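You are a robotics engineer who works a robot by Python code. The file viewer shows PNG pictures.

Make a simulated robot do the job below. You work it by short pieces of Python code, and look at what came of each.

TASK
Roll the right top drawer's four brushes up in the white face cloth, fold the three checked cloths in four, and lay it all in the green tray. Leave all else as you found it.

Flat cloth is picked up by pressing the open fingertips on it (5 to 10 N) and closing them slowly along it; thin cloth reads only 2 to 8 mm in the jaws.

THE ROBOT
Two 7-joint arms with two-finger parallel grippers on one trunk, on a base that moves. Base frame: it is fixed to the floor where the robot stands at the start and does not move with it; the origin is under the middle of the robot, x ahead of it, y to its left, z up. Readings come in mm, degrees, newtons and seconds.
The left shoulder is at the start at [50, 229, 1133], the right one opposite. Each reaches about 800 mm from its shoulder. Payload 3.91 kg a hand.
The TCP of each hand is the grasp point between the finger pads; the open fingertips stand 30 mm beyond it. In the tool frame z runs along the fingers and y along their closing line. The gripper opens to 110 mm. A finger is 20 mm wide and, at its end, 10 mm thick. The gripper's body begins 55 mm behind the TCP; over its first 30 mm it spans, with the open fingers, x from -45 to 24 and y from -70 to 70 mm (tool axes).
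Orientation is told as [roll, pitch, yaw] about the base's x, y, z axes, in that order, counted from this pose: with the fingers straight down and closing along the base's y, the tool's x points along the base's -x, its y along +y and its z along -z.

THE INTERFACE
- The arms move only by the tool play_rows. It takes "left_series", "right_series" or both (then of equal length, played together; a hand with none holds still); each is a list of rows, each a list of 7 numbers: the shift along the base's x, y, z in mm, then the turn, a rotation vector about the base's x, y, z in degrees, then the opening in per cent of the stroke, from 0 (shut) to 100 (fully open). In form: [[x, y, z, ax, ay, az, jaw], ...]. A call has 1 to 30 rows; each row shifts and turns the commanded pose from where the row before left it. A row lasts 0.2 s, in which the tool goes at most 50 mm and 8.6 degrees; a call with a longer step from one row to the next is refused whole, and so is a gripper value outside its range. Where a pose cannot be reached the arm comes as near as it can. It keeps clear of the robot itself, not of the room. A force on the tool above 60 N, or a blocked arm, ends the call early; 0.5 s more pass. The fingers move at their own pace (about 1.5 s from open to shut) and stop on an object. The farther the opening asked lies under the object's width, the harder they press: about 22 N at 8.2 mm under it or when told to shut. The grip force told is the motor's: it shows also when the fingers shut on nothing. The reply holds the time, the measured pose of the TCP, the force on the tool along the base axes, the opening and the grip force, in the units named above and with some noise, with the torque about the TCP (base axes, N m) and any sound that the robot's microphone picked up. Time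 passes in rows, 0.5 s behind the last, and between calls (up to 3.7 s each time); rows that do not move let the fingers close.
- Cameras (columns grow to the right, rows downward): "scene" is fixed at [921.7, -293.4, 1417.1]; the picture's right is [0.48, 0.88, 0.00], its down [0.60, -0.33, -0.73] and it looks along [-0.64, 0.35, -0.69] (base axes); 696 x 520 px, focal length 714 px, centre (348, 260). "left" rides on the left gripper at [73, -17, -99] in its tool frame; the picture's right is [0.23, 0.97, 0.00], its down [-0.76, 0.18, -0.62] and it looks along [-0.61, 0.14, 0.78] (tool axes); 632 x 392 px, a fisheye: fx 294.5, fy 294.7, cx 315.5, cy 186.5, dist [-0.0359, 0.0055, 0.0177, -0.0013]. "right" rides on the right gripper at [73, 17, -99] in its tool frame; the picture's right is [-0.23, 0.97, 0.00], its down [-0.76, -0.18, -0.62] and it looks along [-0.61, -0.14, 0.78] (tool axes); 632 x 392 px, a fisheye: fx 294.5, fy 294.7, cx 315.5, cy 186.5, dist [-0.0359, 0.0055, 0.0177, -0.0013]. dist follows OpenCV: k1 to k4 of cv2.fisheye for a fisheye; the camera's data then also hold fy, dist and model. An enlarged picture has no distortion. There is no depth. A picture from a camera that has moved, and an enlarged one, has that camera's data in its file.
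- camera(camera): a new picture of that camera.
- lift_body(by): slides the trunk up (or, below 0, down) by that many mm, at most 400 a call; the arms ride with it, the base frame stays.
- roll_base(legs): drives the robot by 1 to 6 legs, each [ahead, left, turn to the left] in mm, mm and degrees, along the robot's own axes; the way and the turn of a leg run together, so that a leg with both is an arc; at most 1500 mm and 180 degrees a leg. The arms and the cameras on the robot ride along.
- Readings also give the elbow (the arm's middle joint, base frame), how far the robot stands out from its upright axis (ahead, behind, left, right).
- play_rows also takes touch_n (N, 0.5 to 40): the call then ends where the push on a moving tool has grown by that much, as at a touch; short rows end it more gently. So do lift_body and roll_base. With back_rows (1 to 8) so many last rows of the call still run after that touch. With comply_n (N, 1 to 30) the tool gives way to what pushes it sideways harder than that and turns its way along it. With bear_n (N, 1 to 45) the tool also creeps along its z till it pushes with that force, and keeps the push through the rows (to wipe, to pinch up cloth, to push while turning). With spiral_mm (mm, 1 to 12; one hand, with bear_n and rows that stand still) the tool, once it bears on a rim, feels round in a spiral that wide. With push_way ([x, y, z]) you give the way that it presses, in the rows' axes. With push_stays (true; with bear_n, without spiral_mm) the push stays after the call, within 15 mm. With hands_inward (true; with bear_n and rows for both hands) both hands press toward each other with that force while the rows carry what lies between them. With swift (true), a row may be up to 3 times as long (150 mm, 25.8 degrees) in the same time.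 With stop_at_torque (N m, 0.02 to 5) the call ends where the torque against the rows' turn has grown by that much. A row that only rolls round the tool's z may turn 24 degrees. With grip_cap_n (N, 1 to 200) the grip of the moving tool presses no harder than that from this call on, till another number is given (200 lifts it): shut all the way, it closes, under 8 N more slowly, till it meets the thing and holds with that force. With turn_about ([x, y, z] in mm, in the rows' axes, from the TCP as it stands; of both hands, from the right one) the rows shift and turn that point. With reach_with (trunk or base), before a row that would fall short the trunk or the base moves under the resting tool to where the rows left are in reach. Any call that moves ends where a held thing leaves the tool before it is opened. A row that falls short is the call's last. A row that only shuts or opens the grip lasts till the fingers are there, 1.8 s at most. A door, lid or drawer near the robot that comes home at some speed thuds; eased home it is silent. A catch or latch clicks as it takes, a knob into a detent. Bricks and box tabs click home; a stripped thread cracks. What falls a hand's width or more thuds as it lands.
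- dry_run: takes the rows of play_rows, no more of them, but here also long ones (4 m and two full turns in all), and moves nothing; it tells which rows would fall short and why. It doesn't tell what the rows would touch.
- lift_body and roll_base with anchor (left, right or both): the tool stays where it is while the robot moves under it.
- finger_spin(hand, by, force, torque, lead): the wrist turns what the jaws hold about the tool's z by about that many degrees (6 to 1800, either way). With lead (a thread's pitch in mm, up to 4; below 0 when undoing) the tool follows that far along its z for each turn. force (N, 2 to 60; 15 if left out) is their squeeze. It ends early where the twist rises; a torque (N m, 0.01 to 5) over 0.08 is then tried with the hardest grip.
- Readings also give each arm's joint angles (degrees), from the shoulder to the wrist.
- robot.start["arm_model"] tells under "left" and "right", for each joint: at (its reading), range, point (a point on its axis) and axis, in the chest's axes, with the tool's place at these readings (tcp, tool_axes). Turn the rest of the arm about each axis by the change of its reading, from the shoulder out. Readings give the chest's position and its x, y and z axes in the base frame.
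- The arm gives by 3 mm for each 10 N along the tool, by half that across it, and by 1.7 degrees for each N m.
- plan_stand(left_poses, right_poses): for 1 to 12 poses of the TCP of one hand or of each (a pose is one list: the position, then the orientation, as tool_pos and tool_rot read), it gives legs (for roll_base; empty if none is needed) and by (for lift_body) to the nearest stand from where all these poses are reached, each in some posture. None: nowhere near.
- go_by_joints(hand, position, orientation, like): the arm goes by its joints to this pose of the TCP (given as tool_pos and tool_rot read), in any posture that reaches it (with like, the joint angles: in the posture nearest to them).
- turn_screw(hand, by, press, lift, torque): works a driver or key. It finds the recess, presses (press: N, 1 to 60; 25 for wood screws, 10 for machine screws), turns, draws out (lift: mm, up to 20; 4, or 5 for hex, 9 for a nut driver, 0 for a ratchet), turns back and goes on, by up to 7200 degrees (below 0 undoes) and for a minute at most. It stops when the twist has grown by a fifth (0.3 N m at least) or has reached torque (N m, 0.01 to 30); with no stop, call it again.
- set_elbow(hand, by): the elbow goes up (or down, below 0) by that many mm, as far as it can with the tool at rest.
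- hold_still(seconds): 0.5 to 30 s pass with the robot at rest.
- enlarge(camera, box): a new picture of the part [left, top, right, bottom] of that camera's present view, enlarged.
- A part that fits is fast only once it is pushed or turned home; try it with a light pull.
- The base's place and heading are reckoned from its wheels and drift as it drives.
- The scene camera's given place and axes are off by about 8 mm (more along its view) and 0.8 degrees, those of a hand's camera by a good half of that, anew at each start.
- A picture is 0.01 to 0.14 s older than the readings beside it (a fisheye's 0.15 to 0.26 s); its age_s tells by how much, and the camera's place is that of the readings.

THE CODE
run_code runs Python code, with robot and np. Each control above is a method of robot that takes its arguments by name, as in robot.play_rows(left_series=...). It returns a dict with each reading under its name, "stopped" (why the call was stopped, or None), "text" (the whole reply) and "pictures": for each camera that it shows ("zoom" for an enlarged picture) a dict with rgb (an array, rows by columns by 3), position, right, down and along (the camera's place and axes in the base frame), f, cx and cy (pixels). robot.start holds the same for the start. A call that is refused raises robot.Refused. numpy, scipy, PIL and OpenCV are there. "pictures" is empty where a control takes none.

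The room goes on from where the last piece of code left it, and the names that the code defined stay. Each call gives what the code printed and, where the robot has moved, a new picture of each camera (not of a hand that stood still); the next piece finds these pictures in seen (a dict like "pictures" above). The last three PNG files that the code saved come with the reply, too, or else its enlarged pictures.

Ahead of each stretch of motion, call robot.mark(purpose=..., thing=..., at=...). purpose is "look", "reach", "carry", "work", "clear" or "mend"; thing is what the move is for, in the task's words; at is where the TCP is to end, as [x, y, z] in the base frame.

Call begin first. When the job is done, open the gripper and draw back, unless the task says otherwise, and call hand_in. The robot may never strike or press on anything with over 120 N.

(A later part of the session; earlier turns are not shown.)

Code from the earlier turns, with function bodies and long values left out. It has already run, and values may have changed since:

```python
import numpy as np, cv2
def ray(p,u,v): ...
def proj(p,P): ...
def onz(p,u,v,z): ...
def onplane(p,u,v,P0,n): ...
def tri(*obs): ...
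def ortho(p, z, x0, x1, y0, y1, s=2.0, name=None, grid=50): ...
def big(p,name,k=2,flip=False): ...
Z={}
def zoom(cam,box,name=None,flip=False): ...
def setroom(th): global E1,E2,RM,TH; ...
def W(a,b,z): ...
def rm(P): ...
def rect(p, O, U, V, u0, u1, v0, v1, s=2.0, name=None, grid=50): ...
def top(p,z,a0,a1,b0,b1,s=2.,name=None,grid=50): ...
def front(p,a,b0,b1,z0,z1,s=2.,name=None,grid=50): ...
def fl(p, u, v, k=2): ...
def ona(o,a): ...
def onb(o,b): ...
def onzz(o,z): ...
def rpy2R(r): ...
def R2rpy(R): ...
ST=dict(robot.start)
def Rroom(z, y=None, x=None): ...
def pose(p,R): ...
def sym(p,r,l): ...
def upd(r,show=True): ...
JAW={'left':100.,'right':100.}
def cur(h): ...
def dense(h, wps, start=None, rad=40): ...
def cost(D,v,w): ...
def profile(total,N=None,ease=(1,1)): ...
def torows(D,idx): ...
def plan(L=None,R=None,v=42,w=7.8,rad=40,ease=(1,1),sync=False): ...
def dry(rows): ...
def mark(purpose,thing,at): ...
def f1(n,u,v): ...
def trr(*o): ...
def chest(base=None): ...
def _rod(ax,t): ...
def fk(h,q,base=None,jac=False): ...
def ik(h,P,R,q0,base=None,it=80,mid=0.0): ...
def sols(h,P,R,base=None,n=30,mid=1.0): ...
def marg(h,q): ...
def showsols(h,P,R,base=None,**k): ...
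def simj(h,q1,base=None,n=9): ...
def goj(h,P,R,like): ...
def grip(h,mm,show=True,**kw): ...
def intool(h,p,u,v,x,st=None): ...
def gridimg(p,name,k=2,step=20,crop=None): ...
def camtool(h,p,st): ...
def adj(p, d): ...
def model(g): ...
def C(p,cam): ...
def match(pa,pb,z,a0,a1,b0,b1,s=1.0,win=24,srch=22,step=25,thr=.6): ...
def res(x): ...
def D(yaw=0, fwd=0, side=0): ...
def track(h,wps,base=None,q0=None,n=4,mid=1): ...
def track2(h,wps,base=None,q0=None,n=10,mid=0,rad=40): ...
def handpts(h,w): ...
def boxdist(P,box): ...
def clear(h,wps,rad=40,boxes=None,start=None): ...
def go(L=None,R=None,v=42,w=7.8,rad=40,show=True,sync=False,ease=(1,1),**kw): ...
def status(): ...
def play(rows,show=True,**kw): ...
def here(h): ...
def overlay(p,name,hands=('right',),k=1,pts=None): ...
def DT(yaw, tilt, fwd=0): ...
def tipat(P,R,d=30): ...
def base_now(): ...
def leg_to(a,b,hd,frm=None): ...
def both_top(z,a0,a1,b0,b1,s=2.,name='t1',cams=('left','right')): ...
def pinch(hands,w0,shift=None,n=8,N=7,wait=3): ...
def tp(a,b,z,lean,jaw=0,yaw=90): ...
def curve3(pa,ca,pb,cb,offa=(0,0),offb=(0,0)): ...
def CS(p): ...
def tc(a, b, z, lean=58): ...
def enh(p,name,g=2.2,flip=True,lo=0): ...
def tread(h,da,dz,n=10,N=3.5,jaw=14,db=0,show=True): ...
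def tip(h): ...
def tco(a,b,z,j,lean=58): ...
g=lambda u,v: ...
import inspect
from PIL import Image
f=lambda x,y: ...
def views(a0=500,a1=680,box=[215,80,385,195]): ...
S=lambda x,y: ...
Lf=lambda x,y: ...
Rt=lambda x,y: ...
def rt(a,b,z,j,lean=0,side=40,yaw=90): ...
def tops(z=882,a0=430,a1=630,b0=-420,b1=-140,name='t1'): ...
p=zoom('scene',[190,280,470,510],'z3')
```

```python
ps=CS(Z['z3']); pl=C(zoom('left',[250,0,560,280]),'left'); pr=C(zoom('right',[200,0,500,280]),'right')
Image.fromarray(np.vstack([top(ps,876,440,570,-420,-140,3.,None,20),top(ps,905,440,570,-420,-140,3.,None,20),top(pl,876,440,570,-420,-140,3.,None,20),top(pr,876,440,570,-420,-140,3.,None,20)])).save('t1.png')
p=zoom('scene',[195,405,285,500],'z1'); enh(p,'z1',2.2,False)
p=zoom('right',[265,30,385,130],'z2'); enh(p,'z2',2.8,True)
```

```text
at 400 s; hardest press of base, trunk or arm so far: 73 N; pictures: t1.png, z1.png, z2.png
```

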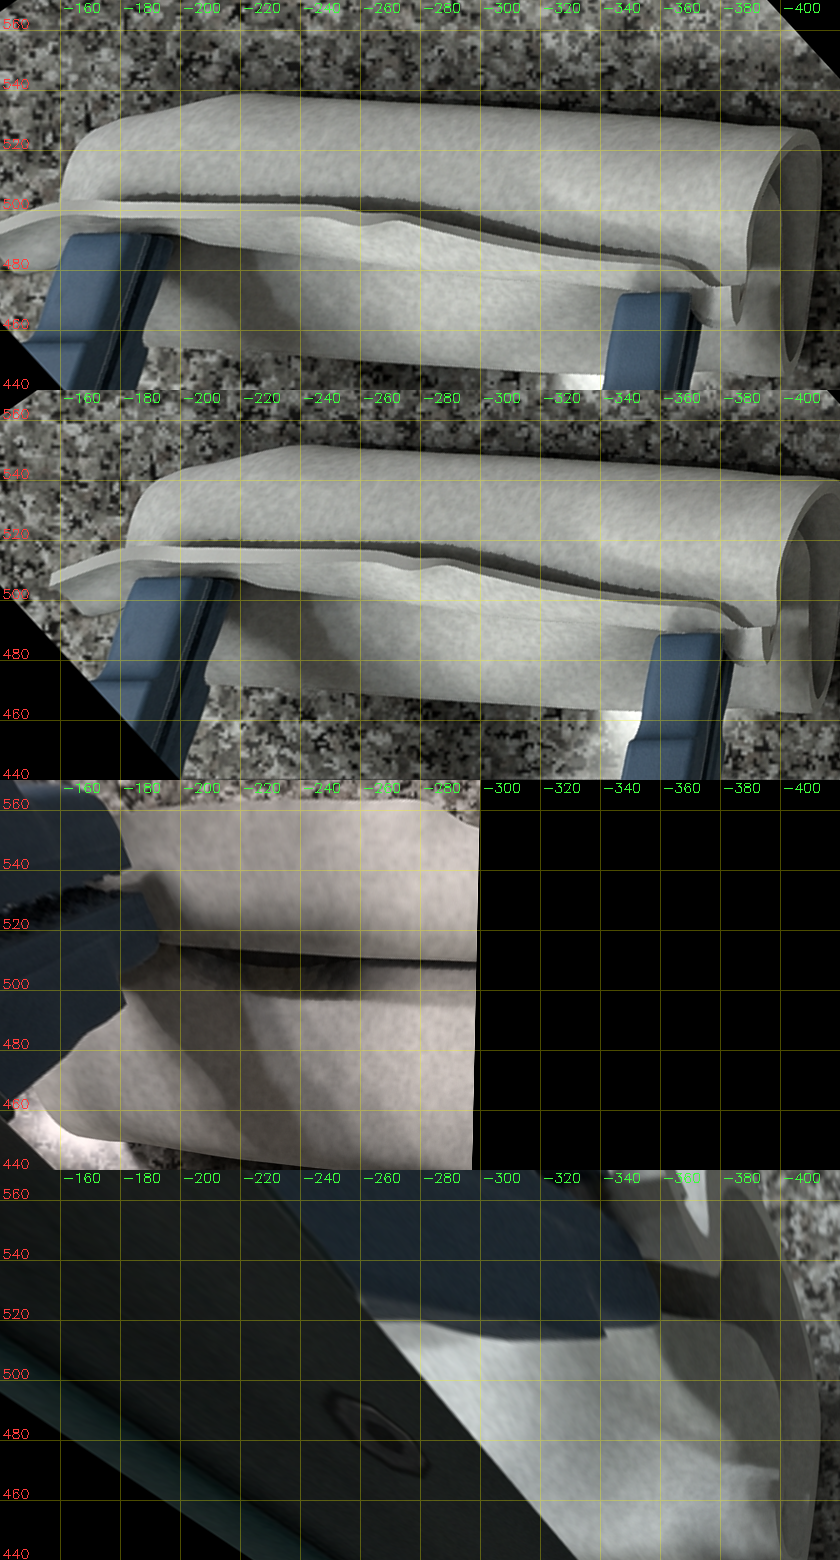

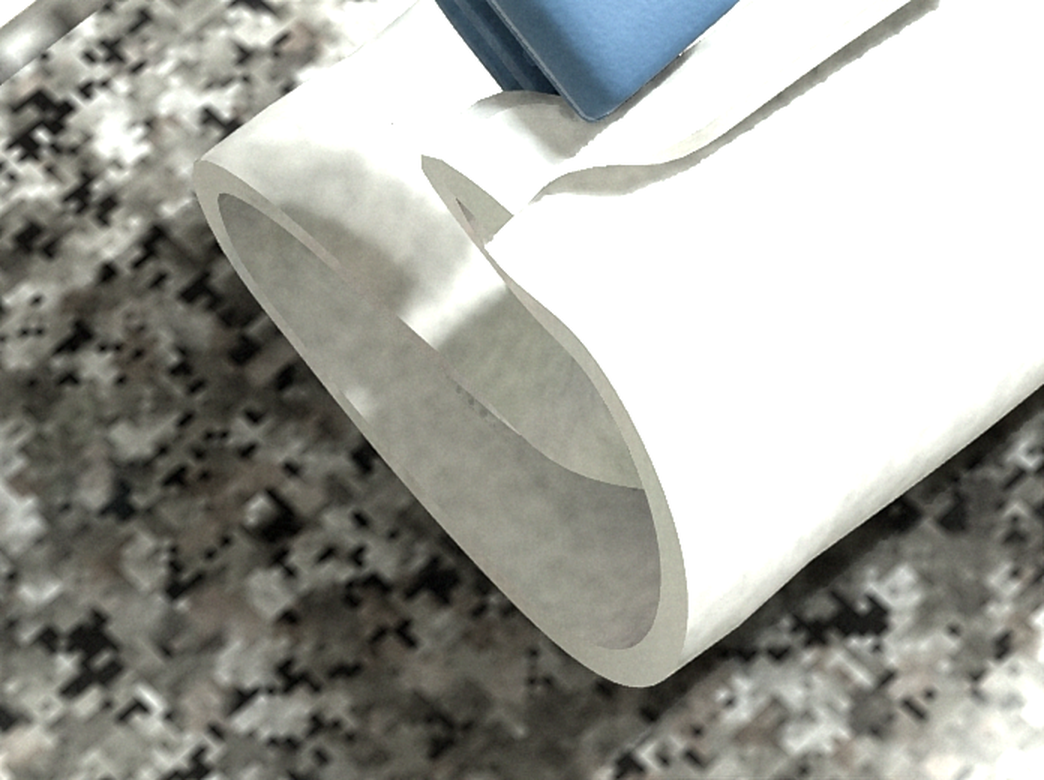

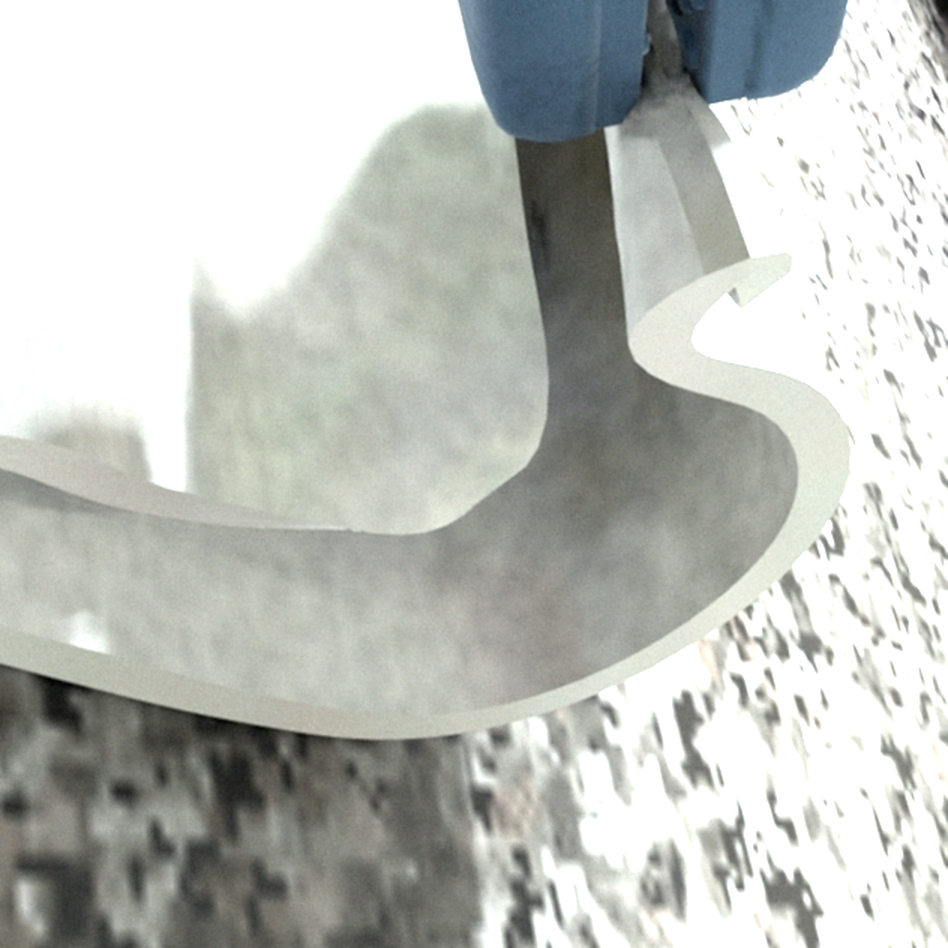

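```python
def hand_pts(P,R,h,jaw=0):
    # points (room frame) on the gripper hull; R in base frame
    Rr_=RM.T@R; pts=[]
    def box(x0,x1,y0,y1,z0,z1,n=6):
        g=np.array(np.meshgrid(np.linspace(x0,x1,n),np.linspace(y0,y1,n+2),np.linspace(z0,z1,n))).reshape(3,-1).T; pts.append(g)
    box(-10,10,-jaw/2-14,-jaw/2,-55,30,4); box(-10,10,jaw/2,jaw/2+14,-55,30,4)
    box(-45,24,-max(57,jaw/2+15),max(57,jaw/2+15),-110,-55)
    s=-17 if h=='left' else 17
    box(55,98,s-22,s+22,-130,-85); box(-42,42,-42,42,-230,-110)
    return np.vstack(pts)@Rr_.T+np.array(P)
from scipy.spatial import cKDTree
def gap(wl,wr):
    A=hand_pts(wl[0],wl[1],'left',wl[2] or 0); B=hand_pts(wr[0],wr[1],'right',wr[2] or 0)
    return round(float(cKDTree(A).query(B)[0].min()),1)
def lt(a,b,z,j=0,lean=0,side=0,yaw=90):
    R=D(yaw,lean,side); return (tipat((a,b,z),R),R,j)
for rs in [0,10,20]:
  wr=lt(498,-372,915,0,50,rs)
  for ls in [0,-10,-20]:
    print(rs,ls,[gap(lt(a,-248,z,0,ll,ls),wr) for a,z,ll in [(441,878,-15),(485,887,-10),(508,890,0),(441,878,20)]])
```

```text
0 0 [5.0, 32.3, 33.5, 2.1]
0 -10 [3.8, 30.8, 34.3, 3.1]
0 -20 [25.0, 42.6, 46.3, 23.3]
10 0 [4.8, 33.5, 33.7, 2.5]
10 -10 [19.0, 36.7, 39.1, 15.3]
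10 -20 [42.6, 53.9, 56.6, 39.6]
20 0 [17.7, 38.1, 37.7, 5.5]
20 -10 [35.1, 49.6, 51.3, 28.3]
20 -20 [58.1, 69.5, 71.5, 52.5]
at 400 s; hardest press of base, trunk or arm so far: 73 N; pictures: none, as the robot has not moved
```

```python
def pathgap(L,R,rad=15):
    DL=dense('left',L,rad=rad); DR=dense('right',R,rad=rad); out=[]
    for f in np.linspace(0,1,21):
        i=int(f*(len(DL[0])-1)); j=int(f*(len(DR[0])-1))
        out.append(gap((rm(DL[0][i]),DL[1][i].as_matrix(),DL[2][i]*1.1),(rm(DR[0][j]),DR[1][j].as_matrix(),DR[2][j]*1.1)))
    return out
mark('mend','push the inner hem forward',(448,-243,910))
go(L=[lt(502,-198,912,22,56)],v=4,show=False)
L=[lt(490,-198,928,22,48,-6),lt(455,-222,925,0,5,-14),lt(438,-250,893,0,-12,-14),lt(438,-250,880,0,-12,-14)]
R=[lt(497,-372,914,0,52,14)]
print(pathgap(L,R))
go(L=L,R=R,v=30,rad=15)
tops(884,420,570)
p=zoom('left',[170,0,470,260],'z2'); enh(p,'z2',1.3,True)
```

```text
[31.2, 34.0, 36.6, 39.4, 41.2, 42.8, 46.5, 49.8, 51.7, 55.0, 58.9, 54.0, 48.5, 42.1, 36.5, 32.2, 30.6, 30.4, 31.3, 31.9, 32.0]
t=404.1
 left: [ 444.9 -242.7  907.8] z[-0.21 -0.24 -0.95] y[-0.98  0.05  0.2 ] F[-0.4  0.4  0.1] w=0.0 g=16.6 q=[92, 20, -112, 99, -75, 58, -20] elb=[ 411.   72. 1201.]
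 right: [ 473.9 -376.4  931.4] z[ 0.79  0.14 -0.6 ] y[-0.61  0.19 -0.77] F[ 0.6 -0.3 -0.2] w=2.9 g=21.6 q=[84, 43, -123, 135, 3, -76, 34] elb=[ 350. -677. 1166.]
 chest [  65. -248. 1201.] hd 0.1
at 404 s; hardest press of base, trunk or arm so far: 73 N; pictures: scene, right, left, t1.png, z2.png
```

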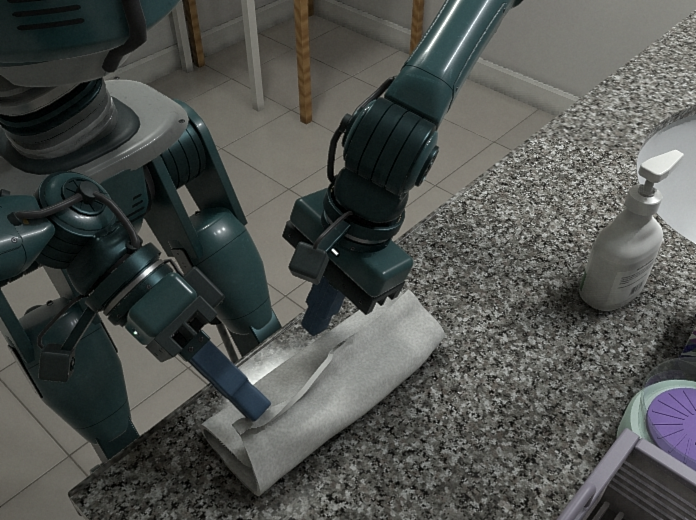

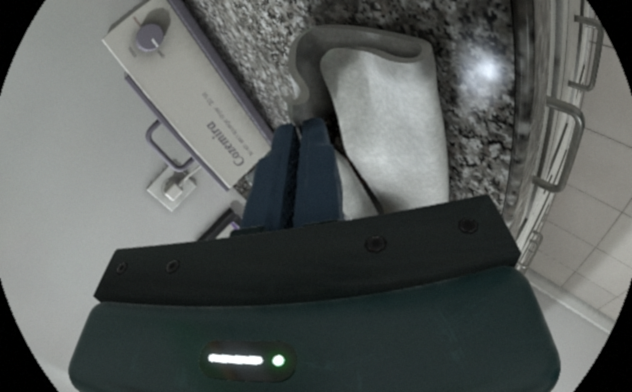

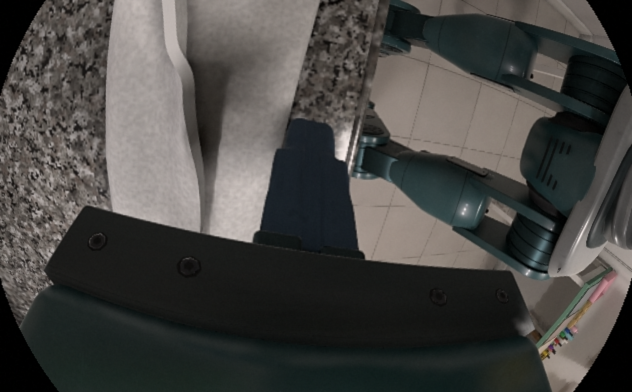

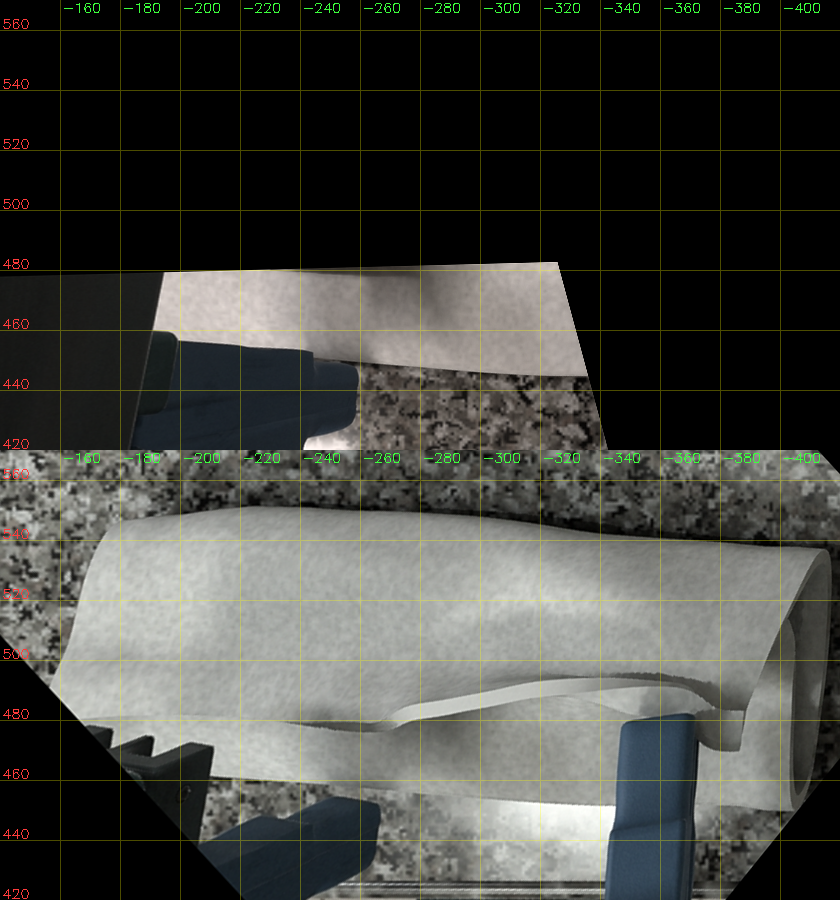

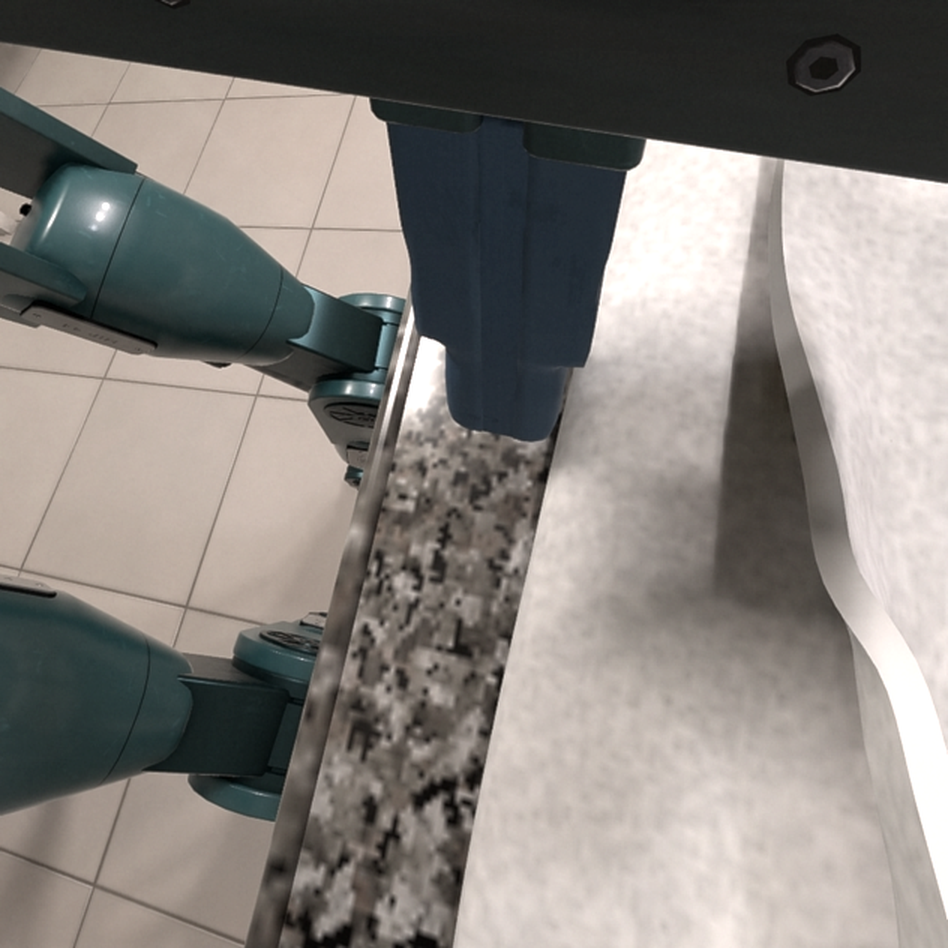

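```python
mark('mend','push the inner hem forward',(474,-243,917))
L=[lt(443,-250,879,0,-10,-14),lt(456,-250,886,0,-2,-14),lt(477,-250,888,0,8,-14)]
print(pathgap(L,[lt(497,-372,914,0,52,14)],8))
go(L=L,v=6,rad=8)
def tops(z=882,a0=430,a1=630,b0=-420,b1=-140,name='t1',lb=[170,0,470,280]):
    pl=C(zoom('left',lb),'left'); ps=CS(zoom('scene',[180,280,500,520]))
    Image.fromarray(np.vstack([top(pl,z,a0,a1,b0,b1,3.,None,20),top(ps,z,a0,a1,b0,b1,3.,None,20)])).save(name+'.png')
tops(876,420,570)
p=zoom('left',[170,0,470,260],'z2'); enh(p,'z2',1.3,True)
p=zoom('right',[260,0,460,200],'z1'); enh(p,'z1',2.0,True)
```

```text
[31.7, 31.7, 31.7, 31.7, 31.8, 31.9, 32.0, 32.2, 32.4, 32.7, 33.1, 33.5, 33.9, 34.2, 34.5, 34.6, 34.7, 34.7, 34.6, 34.5, 34.4]
t=406.1
 left: [ 472.  -242.7  917.4] z[ 0.14 -0.24 -0.96] y[-0.99 -0.03 -0.14] F[-0.7  0.4  0.1] w=0.0 g=17.1 q=[99, 20, -119, 108, -100, 49, 4] elb=[ 410.   69. 1236.]
 right: [ 473.7 -376.3  931.4] z[ 0.79  0.14 -0.6 ] y[-0.61  0.19 -0.77] F[ 0.6 -0.3 -0.2] w=2.9 g=21.7 q=[84, 43, -123, 135, 3, -76, 34] elb=[ 350. -677. 1166.]
 chest [  65. -248. 1201.] hd 0.1
at 406 s; hardest press of base, trunk or arm so far: 73 N; pictures: scene, left, t1.png, z2.png, z1.png
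```

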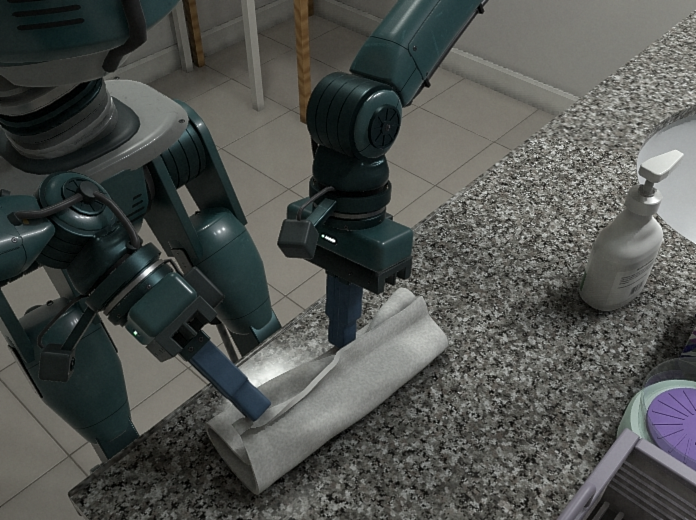

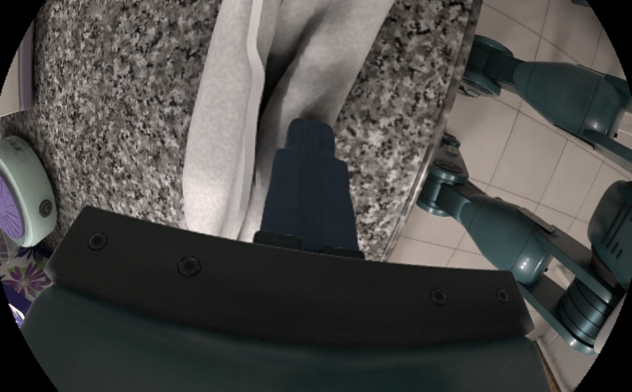

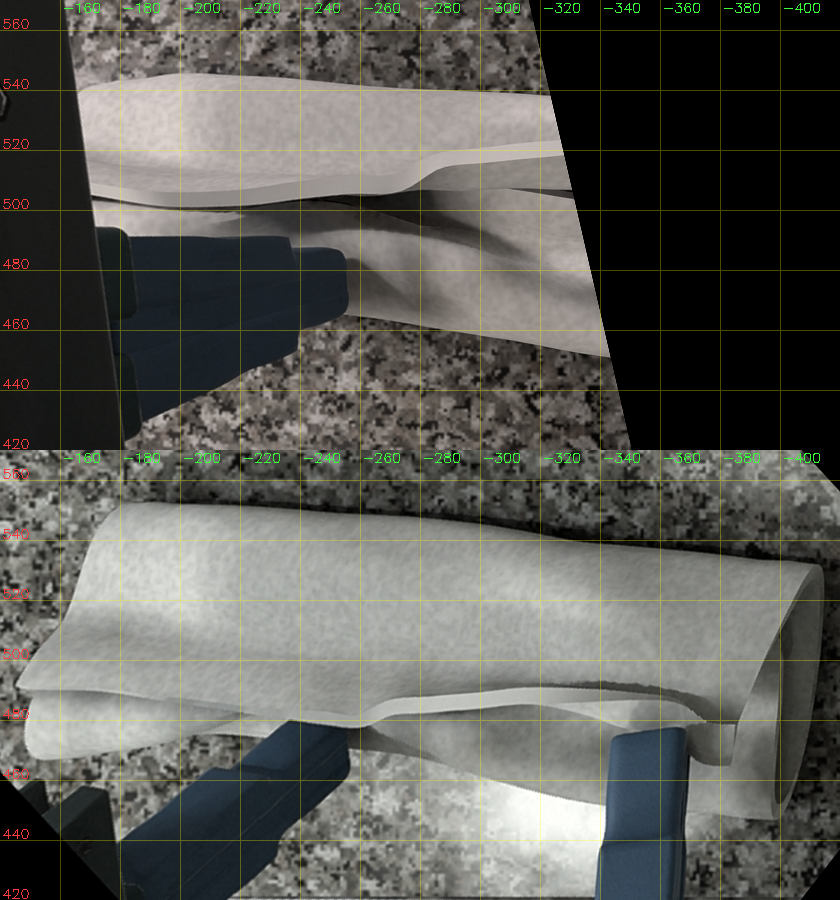

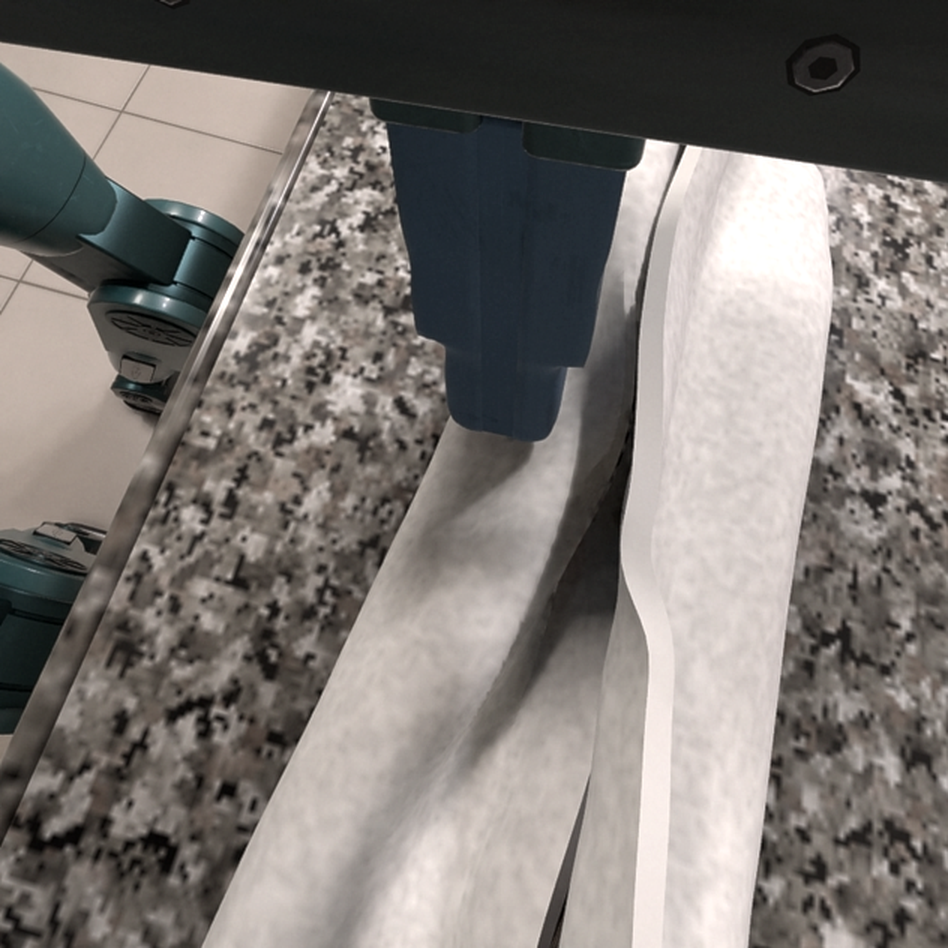

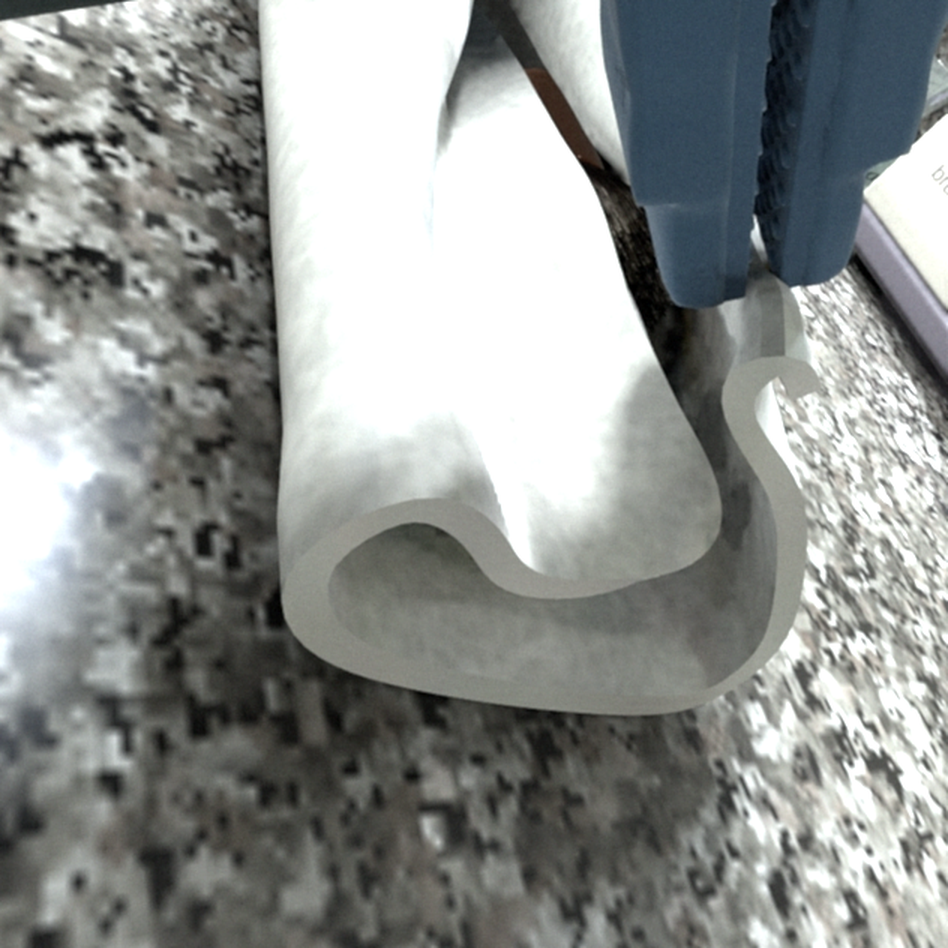

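```python
p=zoom('right',[320,90,420,215],'z1'); enh(p,'z1',1.3,True)
p=zoom('left',[220,0,360,140],'z2'); enh(p,'z2',2.0,True)
p=zoom('scene',[260,310,400,430],'z3'); enh(p,'z3',1.5,False)
```

```text
at 406 s; hardest press of base, trunk or arm so far: 73 N; pictures: z1.png, z2.png, z3.png
```

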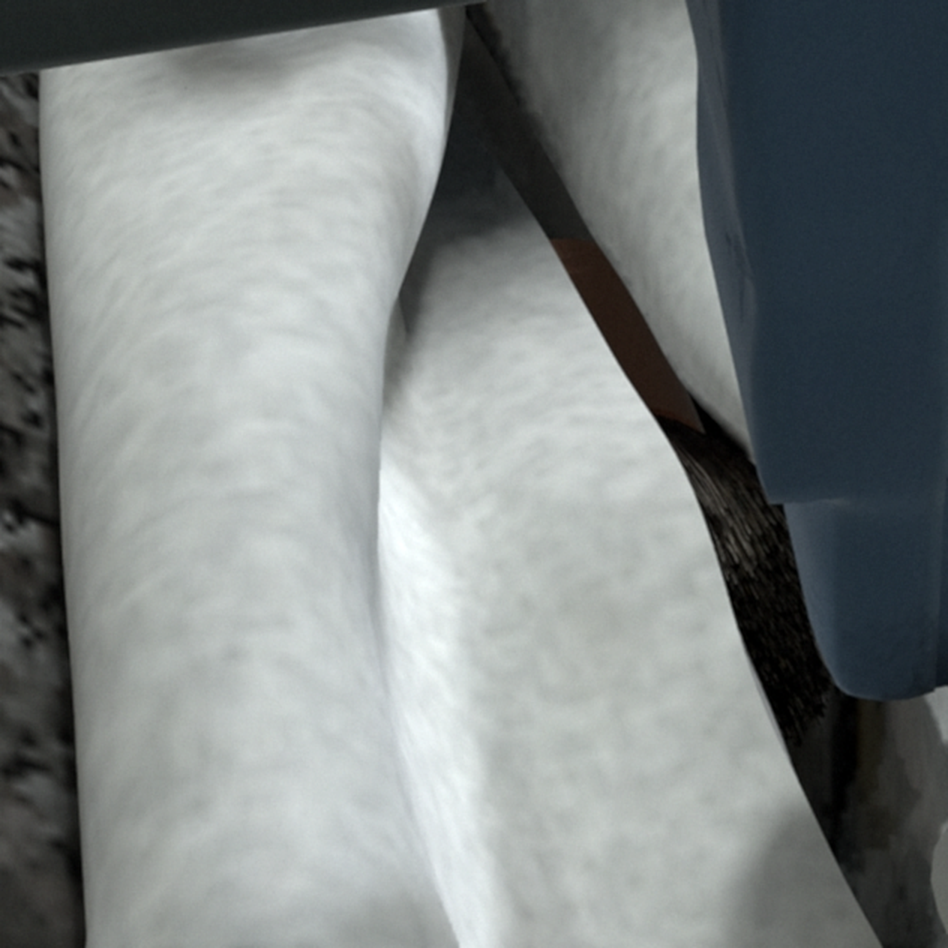

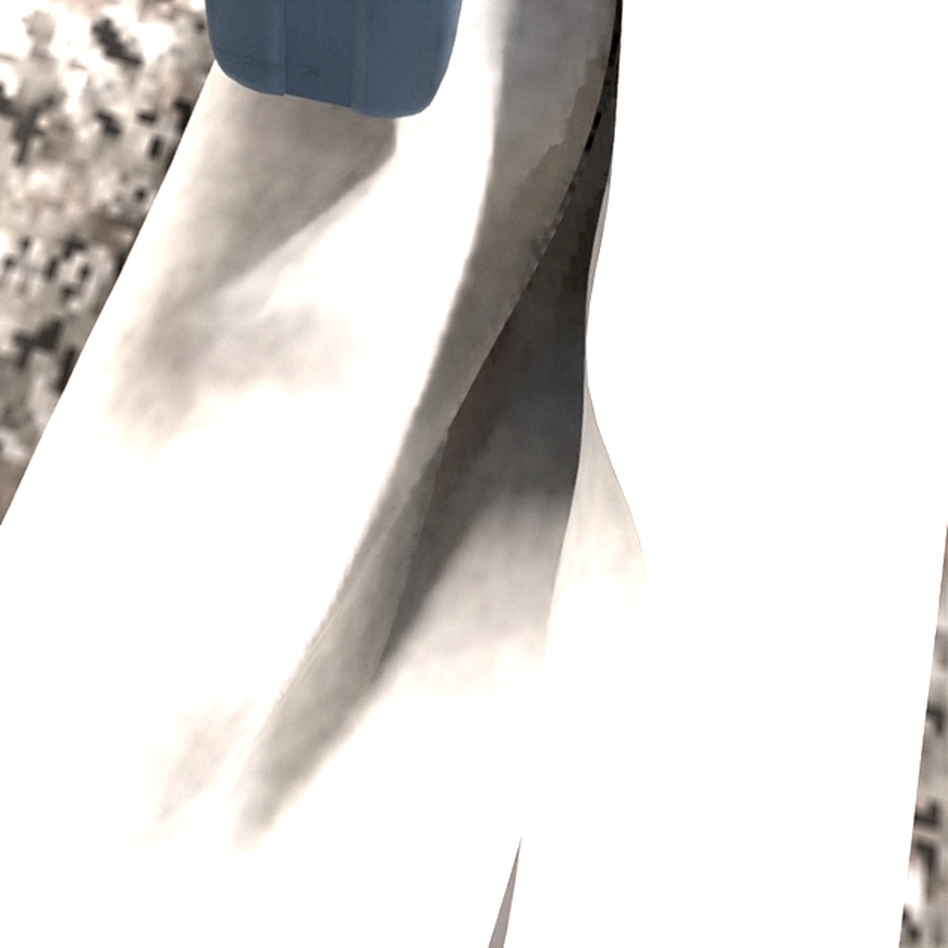

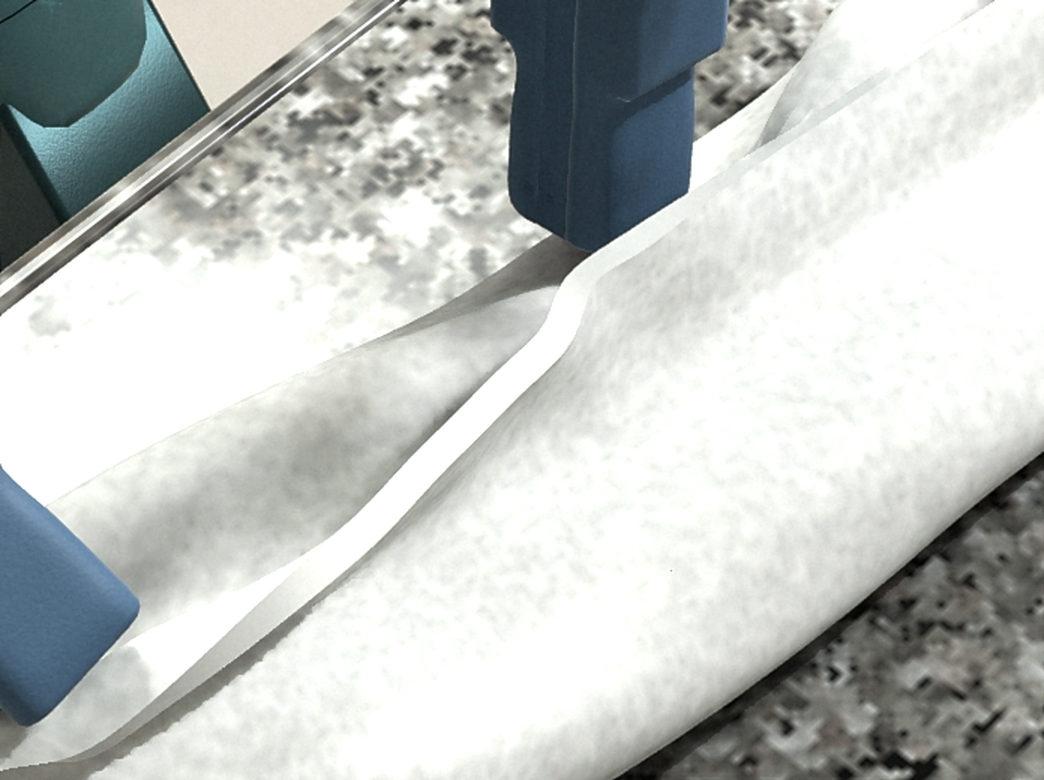

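```python
pr=C(Z['z1'],'right'); pl=C(Z['z2'],'left'); ps=CS(Z['z3'])
S=lambda x,y:(ps,x/1.5,y/1.5); Lf=lambda x,y:(pl,632-x/1.5,632-y/1.5); Rt=lambda x,y:(pr,632-x/1.5,632-y/1.5)
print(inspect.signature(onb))
print('ferrule start hem side',onb(Rt(553,238),-279),'flap side',onb(Rt(597,240),-279))
print('ferrule end',onb(Rt(655,415),-312),onb(Rt(702,432),-312))
print('flap kink',trr(S(562,300),Lf(592,400)),trr(S(545,345),Lf(640,550)))
for z in (885,892,900): print(z,'arch front',[onzz(Lf(*xy),z) for xy in [(590,130),(520,300),(445,430),(380,670)]])
for z in (872,880): print(z,'valley',[onzz(Lf(*xy),z) for xy in [(460,510),(400,650),(240,840)]], [onzz(Rt(*xy),z) for xy in [(405,330),(383,450)]])
```

```text
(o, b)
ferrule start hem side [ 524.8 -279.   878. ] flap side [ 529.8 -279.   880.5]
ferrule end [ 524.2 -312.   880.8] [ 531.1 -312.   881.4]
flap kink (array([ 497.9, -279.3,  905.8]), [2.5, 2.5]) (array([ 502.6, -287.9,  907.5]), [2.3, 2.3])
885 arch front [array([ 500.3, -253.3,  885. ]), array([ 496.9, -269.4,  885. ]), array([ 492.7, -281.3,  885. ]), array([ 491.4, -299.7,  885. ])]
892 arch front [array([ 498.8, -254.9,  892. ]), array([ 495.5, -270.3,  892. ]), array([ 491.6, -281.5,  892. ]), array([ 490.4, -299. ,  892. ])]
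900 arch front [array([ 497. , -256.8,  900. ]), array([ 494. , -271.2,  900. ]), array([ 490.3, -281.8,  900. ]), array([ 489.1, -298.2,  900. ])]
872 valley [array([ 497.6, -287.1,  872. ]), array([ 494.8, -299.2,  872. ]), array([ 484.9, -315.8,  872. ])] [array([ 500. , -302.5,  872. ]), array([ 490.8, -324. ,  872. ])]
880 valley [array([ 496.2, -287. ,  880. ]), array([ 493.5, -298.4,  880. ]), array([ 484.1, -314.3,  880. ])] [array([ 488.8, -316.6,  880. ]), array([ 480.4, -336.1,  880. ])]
at 406 s; hardest press of base, trunk or arm so far: 73 N; pictures: none, as the robot has not moved
```

```python
def lc(a,b,z,j,lean,side=0):
    # waypoint by the lower finger's outer tip corner
    R=D(90,lean,side); yv=rm(R[:,1]) if False else RM.T@R[:,1]   # tool y in room frame (points toward robot/down)
    t=np.array([a,b,z])-yv*(10+j/2)
    return (tipat(tuple(t),R),R,j)
print(RM.T@D(90,48,0)[:,1])
for rl,rs in [(52,14),(40,25),(25,28),(10,28),(0,25),(35,35)]:
    wr=lt(500,-372,915,0,rl,rs)
    print(rl,rs,[[gap(lc(a,-268,z,28,48,ls),wr) for a,z in [(470,905),(490,878),(514,887)]] for ls in (0,-15,-25)])
```

```text
[-0.66913061  0.         -0.74314483]
52 14 [[1.5, 1.7, 1.9], [12.2, 8.0, 8.6], [35.1, 28.3, 30.4]]
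40 25 [[2.2, 1.4, 1.1], [28.7, 17.4, 21.3], [51.9, 40.5, 44.5]]
25 28 [[1.8, 2.8, 2.3], [33.2, 20.5, 25.1], [56.2, 43.5, 48.0]]
10 28 [[12.0, 3.4, 3.9], [44.4, 30.5, 29.6], [64.1, 50.0, 50.6]]
0 25 [[19.0, 4.6, 1.6], [49.8, 34.1, 30.0], [69.2, 55.4, 48.8]]
35 35 [[10.2, 3.3, 4.2], [41.9, 25.9, 32.8], [64.8, 49.2, 55.5]]
at 406 s; hardest press of base, trunk or arm so far: 73 N; pictures: none, as the robot has not moved
```

```python
mark('mend','push the inner hem forward',lc(487,-276,897,28,48,-22)[0])
L=[lt(470,-250,912,0,14,-17),lc(466,-268,908,28,44,-22),lc(484,-276,896,28,48,-22)]
R=[lt(498,-372,915,0,36,25)]
print(pathgap(L,R,10))
go(L=L,R=R,v=20,rad=10)
tops(880,420,570,lb=[200,0,520,280])
p=zoom('left',[190,0,430,200],'z2'); enh(p,'z2',1.3,True)
p=zoom('right',[260,0,460,220],'z1'); enh(p,'z1',1.8,True)
```

```text
[34.4, 36.8, 39.5, 42.3, 44.9, 47.7, 49.7, 51.3, 52.0, 51.7, 51.0, 49.3, 48.1, 45.4, 43.8, 42.7, 41.3, 39.5, 37.4, 35.6, 34.2]
t=408.0
 left: [ 479.2 -261.7  931.8] z[ 0.74 -0.24 -0.63] y[-0.67 -0.28 -0.69] F[-0.7  0.4  0.4] w=27.0 g=0.1 q=[90, 13, -122, 121, -161, 76, 52] elb=[ 420.   37. 1192.]
 right: [ 480.6 -382.9  937.2] z[ 0.58  0.35 -0.73] y[-0.81  0.25 -0.53] F[ 0.7 -0.1 -0.4] w=2.7 g=21.8 q=[94, 53, -124, 132, 23, -47, 28] elb=[ 314. -715. 1204.]
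 chest [  65. -248. 1202.] hd 0.1
at 410 s; hardest press of base, trunk or arm so far: 73 N; pictures: scene, right, left, t1.png, z2.png, z1.png
```

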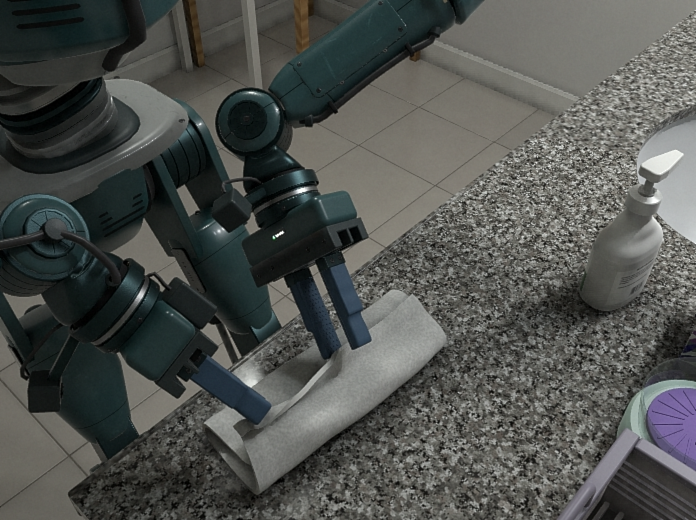

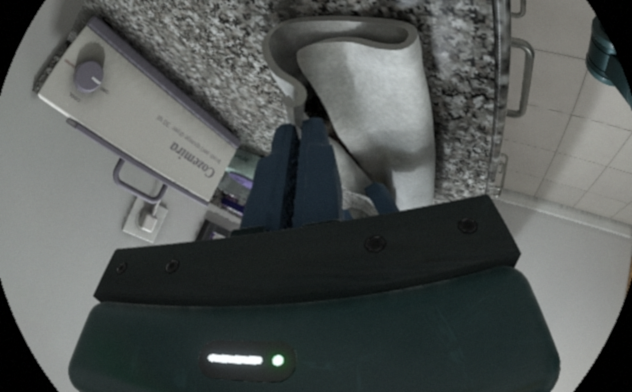

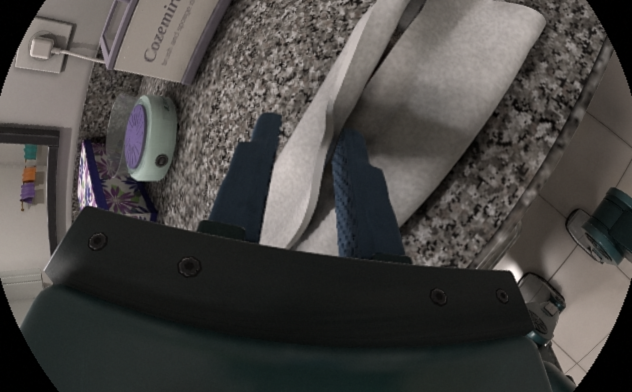

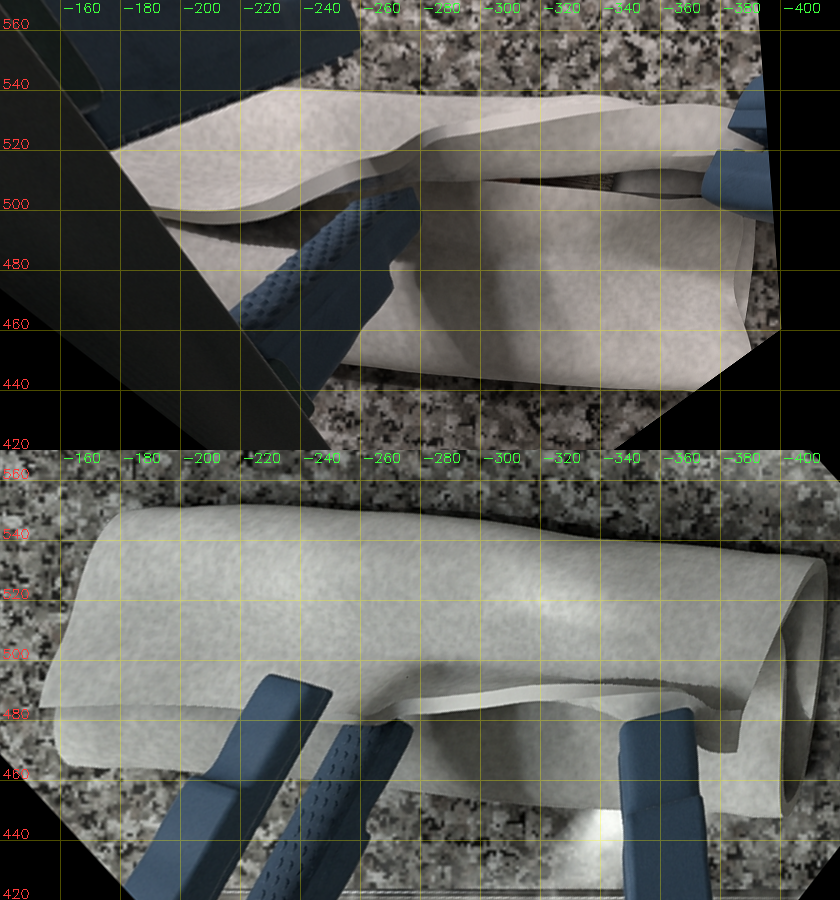

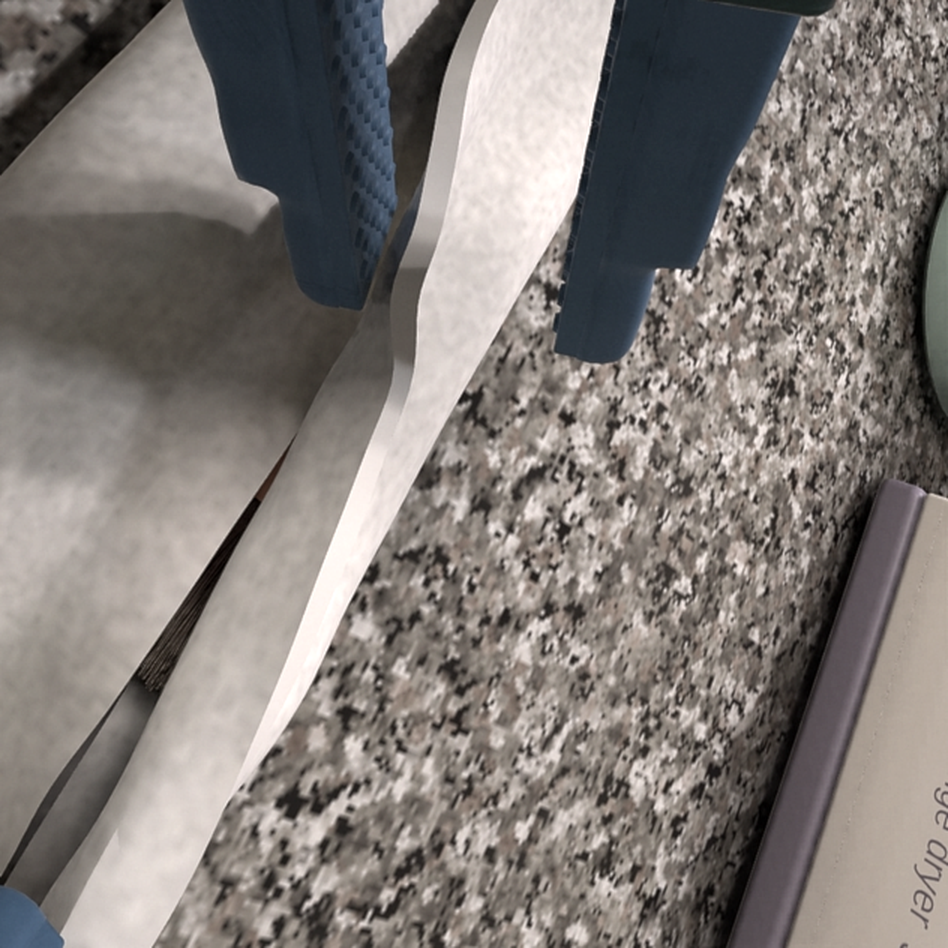

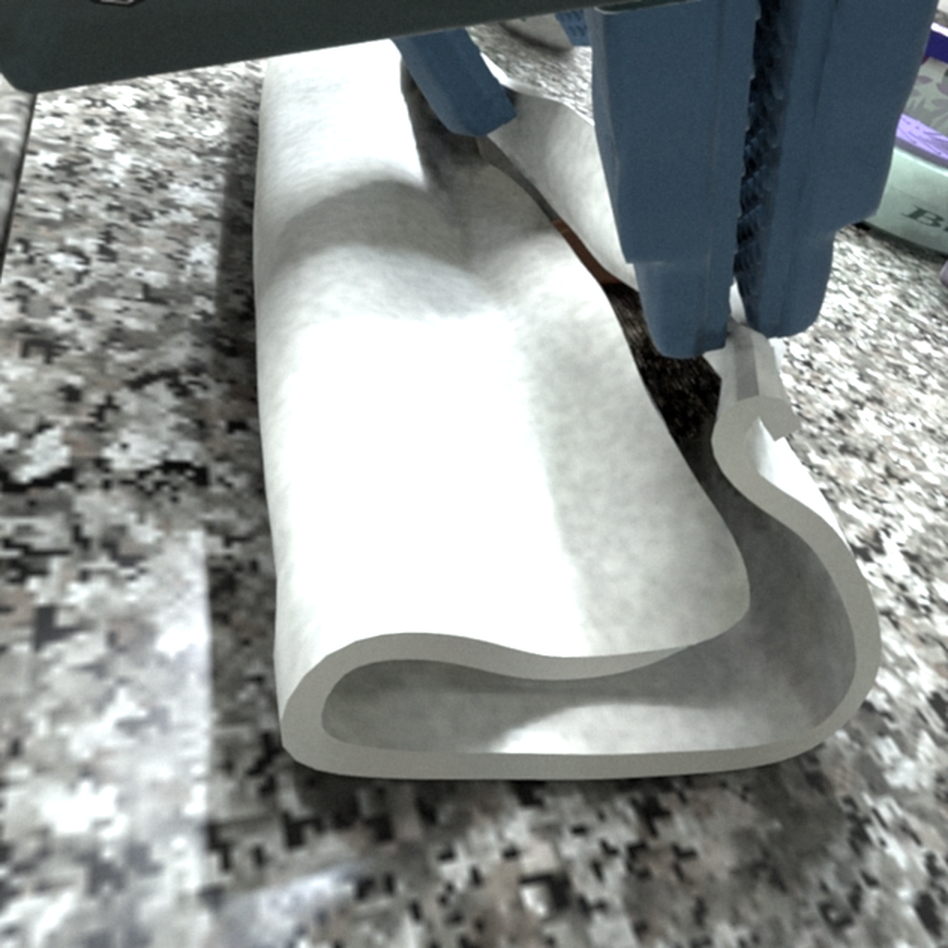

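```python
def corner(h='left'):
    P,R=cur(h); j=ST[h+'_opening'] if h+'_opening' in ST else JAW[h]*1.1
    return rm(P+30*R[:,2]+R[:,1]*(10+JAW[h]*1.1/2)).round(1)
mark('mend','push the inner hem forward',lc(517,-276,888,28,48,-22)[0])
r=play({'left_series':[[0,0,-3,0,0,0,28/1.1]]*7},touch_n=1.2,show=False)
print(corner(),ST['left_force'])
p=zoom('right',[290,40,450,220],'z1'); enh(p,'z1',1.5,True)
```

```text
|  stopped in row 7 (left hand): the force on the tool changed by as much as was asked; the commanded pose now lies on the row's line, as far along as the tool got
[ 485.1 -275.9  882.3] [-0.7, 0.3, 0.6]
at 412 s; hardest press of base, trunk or arm so far: 73 N; pictures: scene, left, z1.png
```

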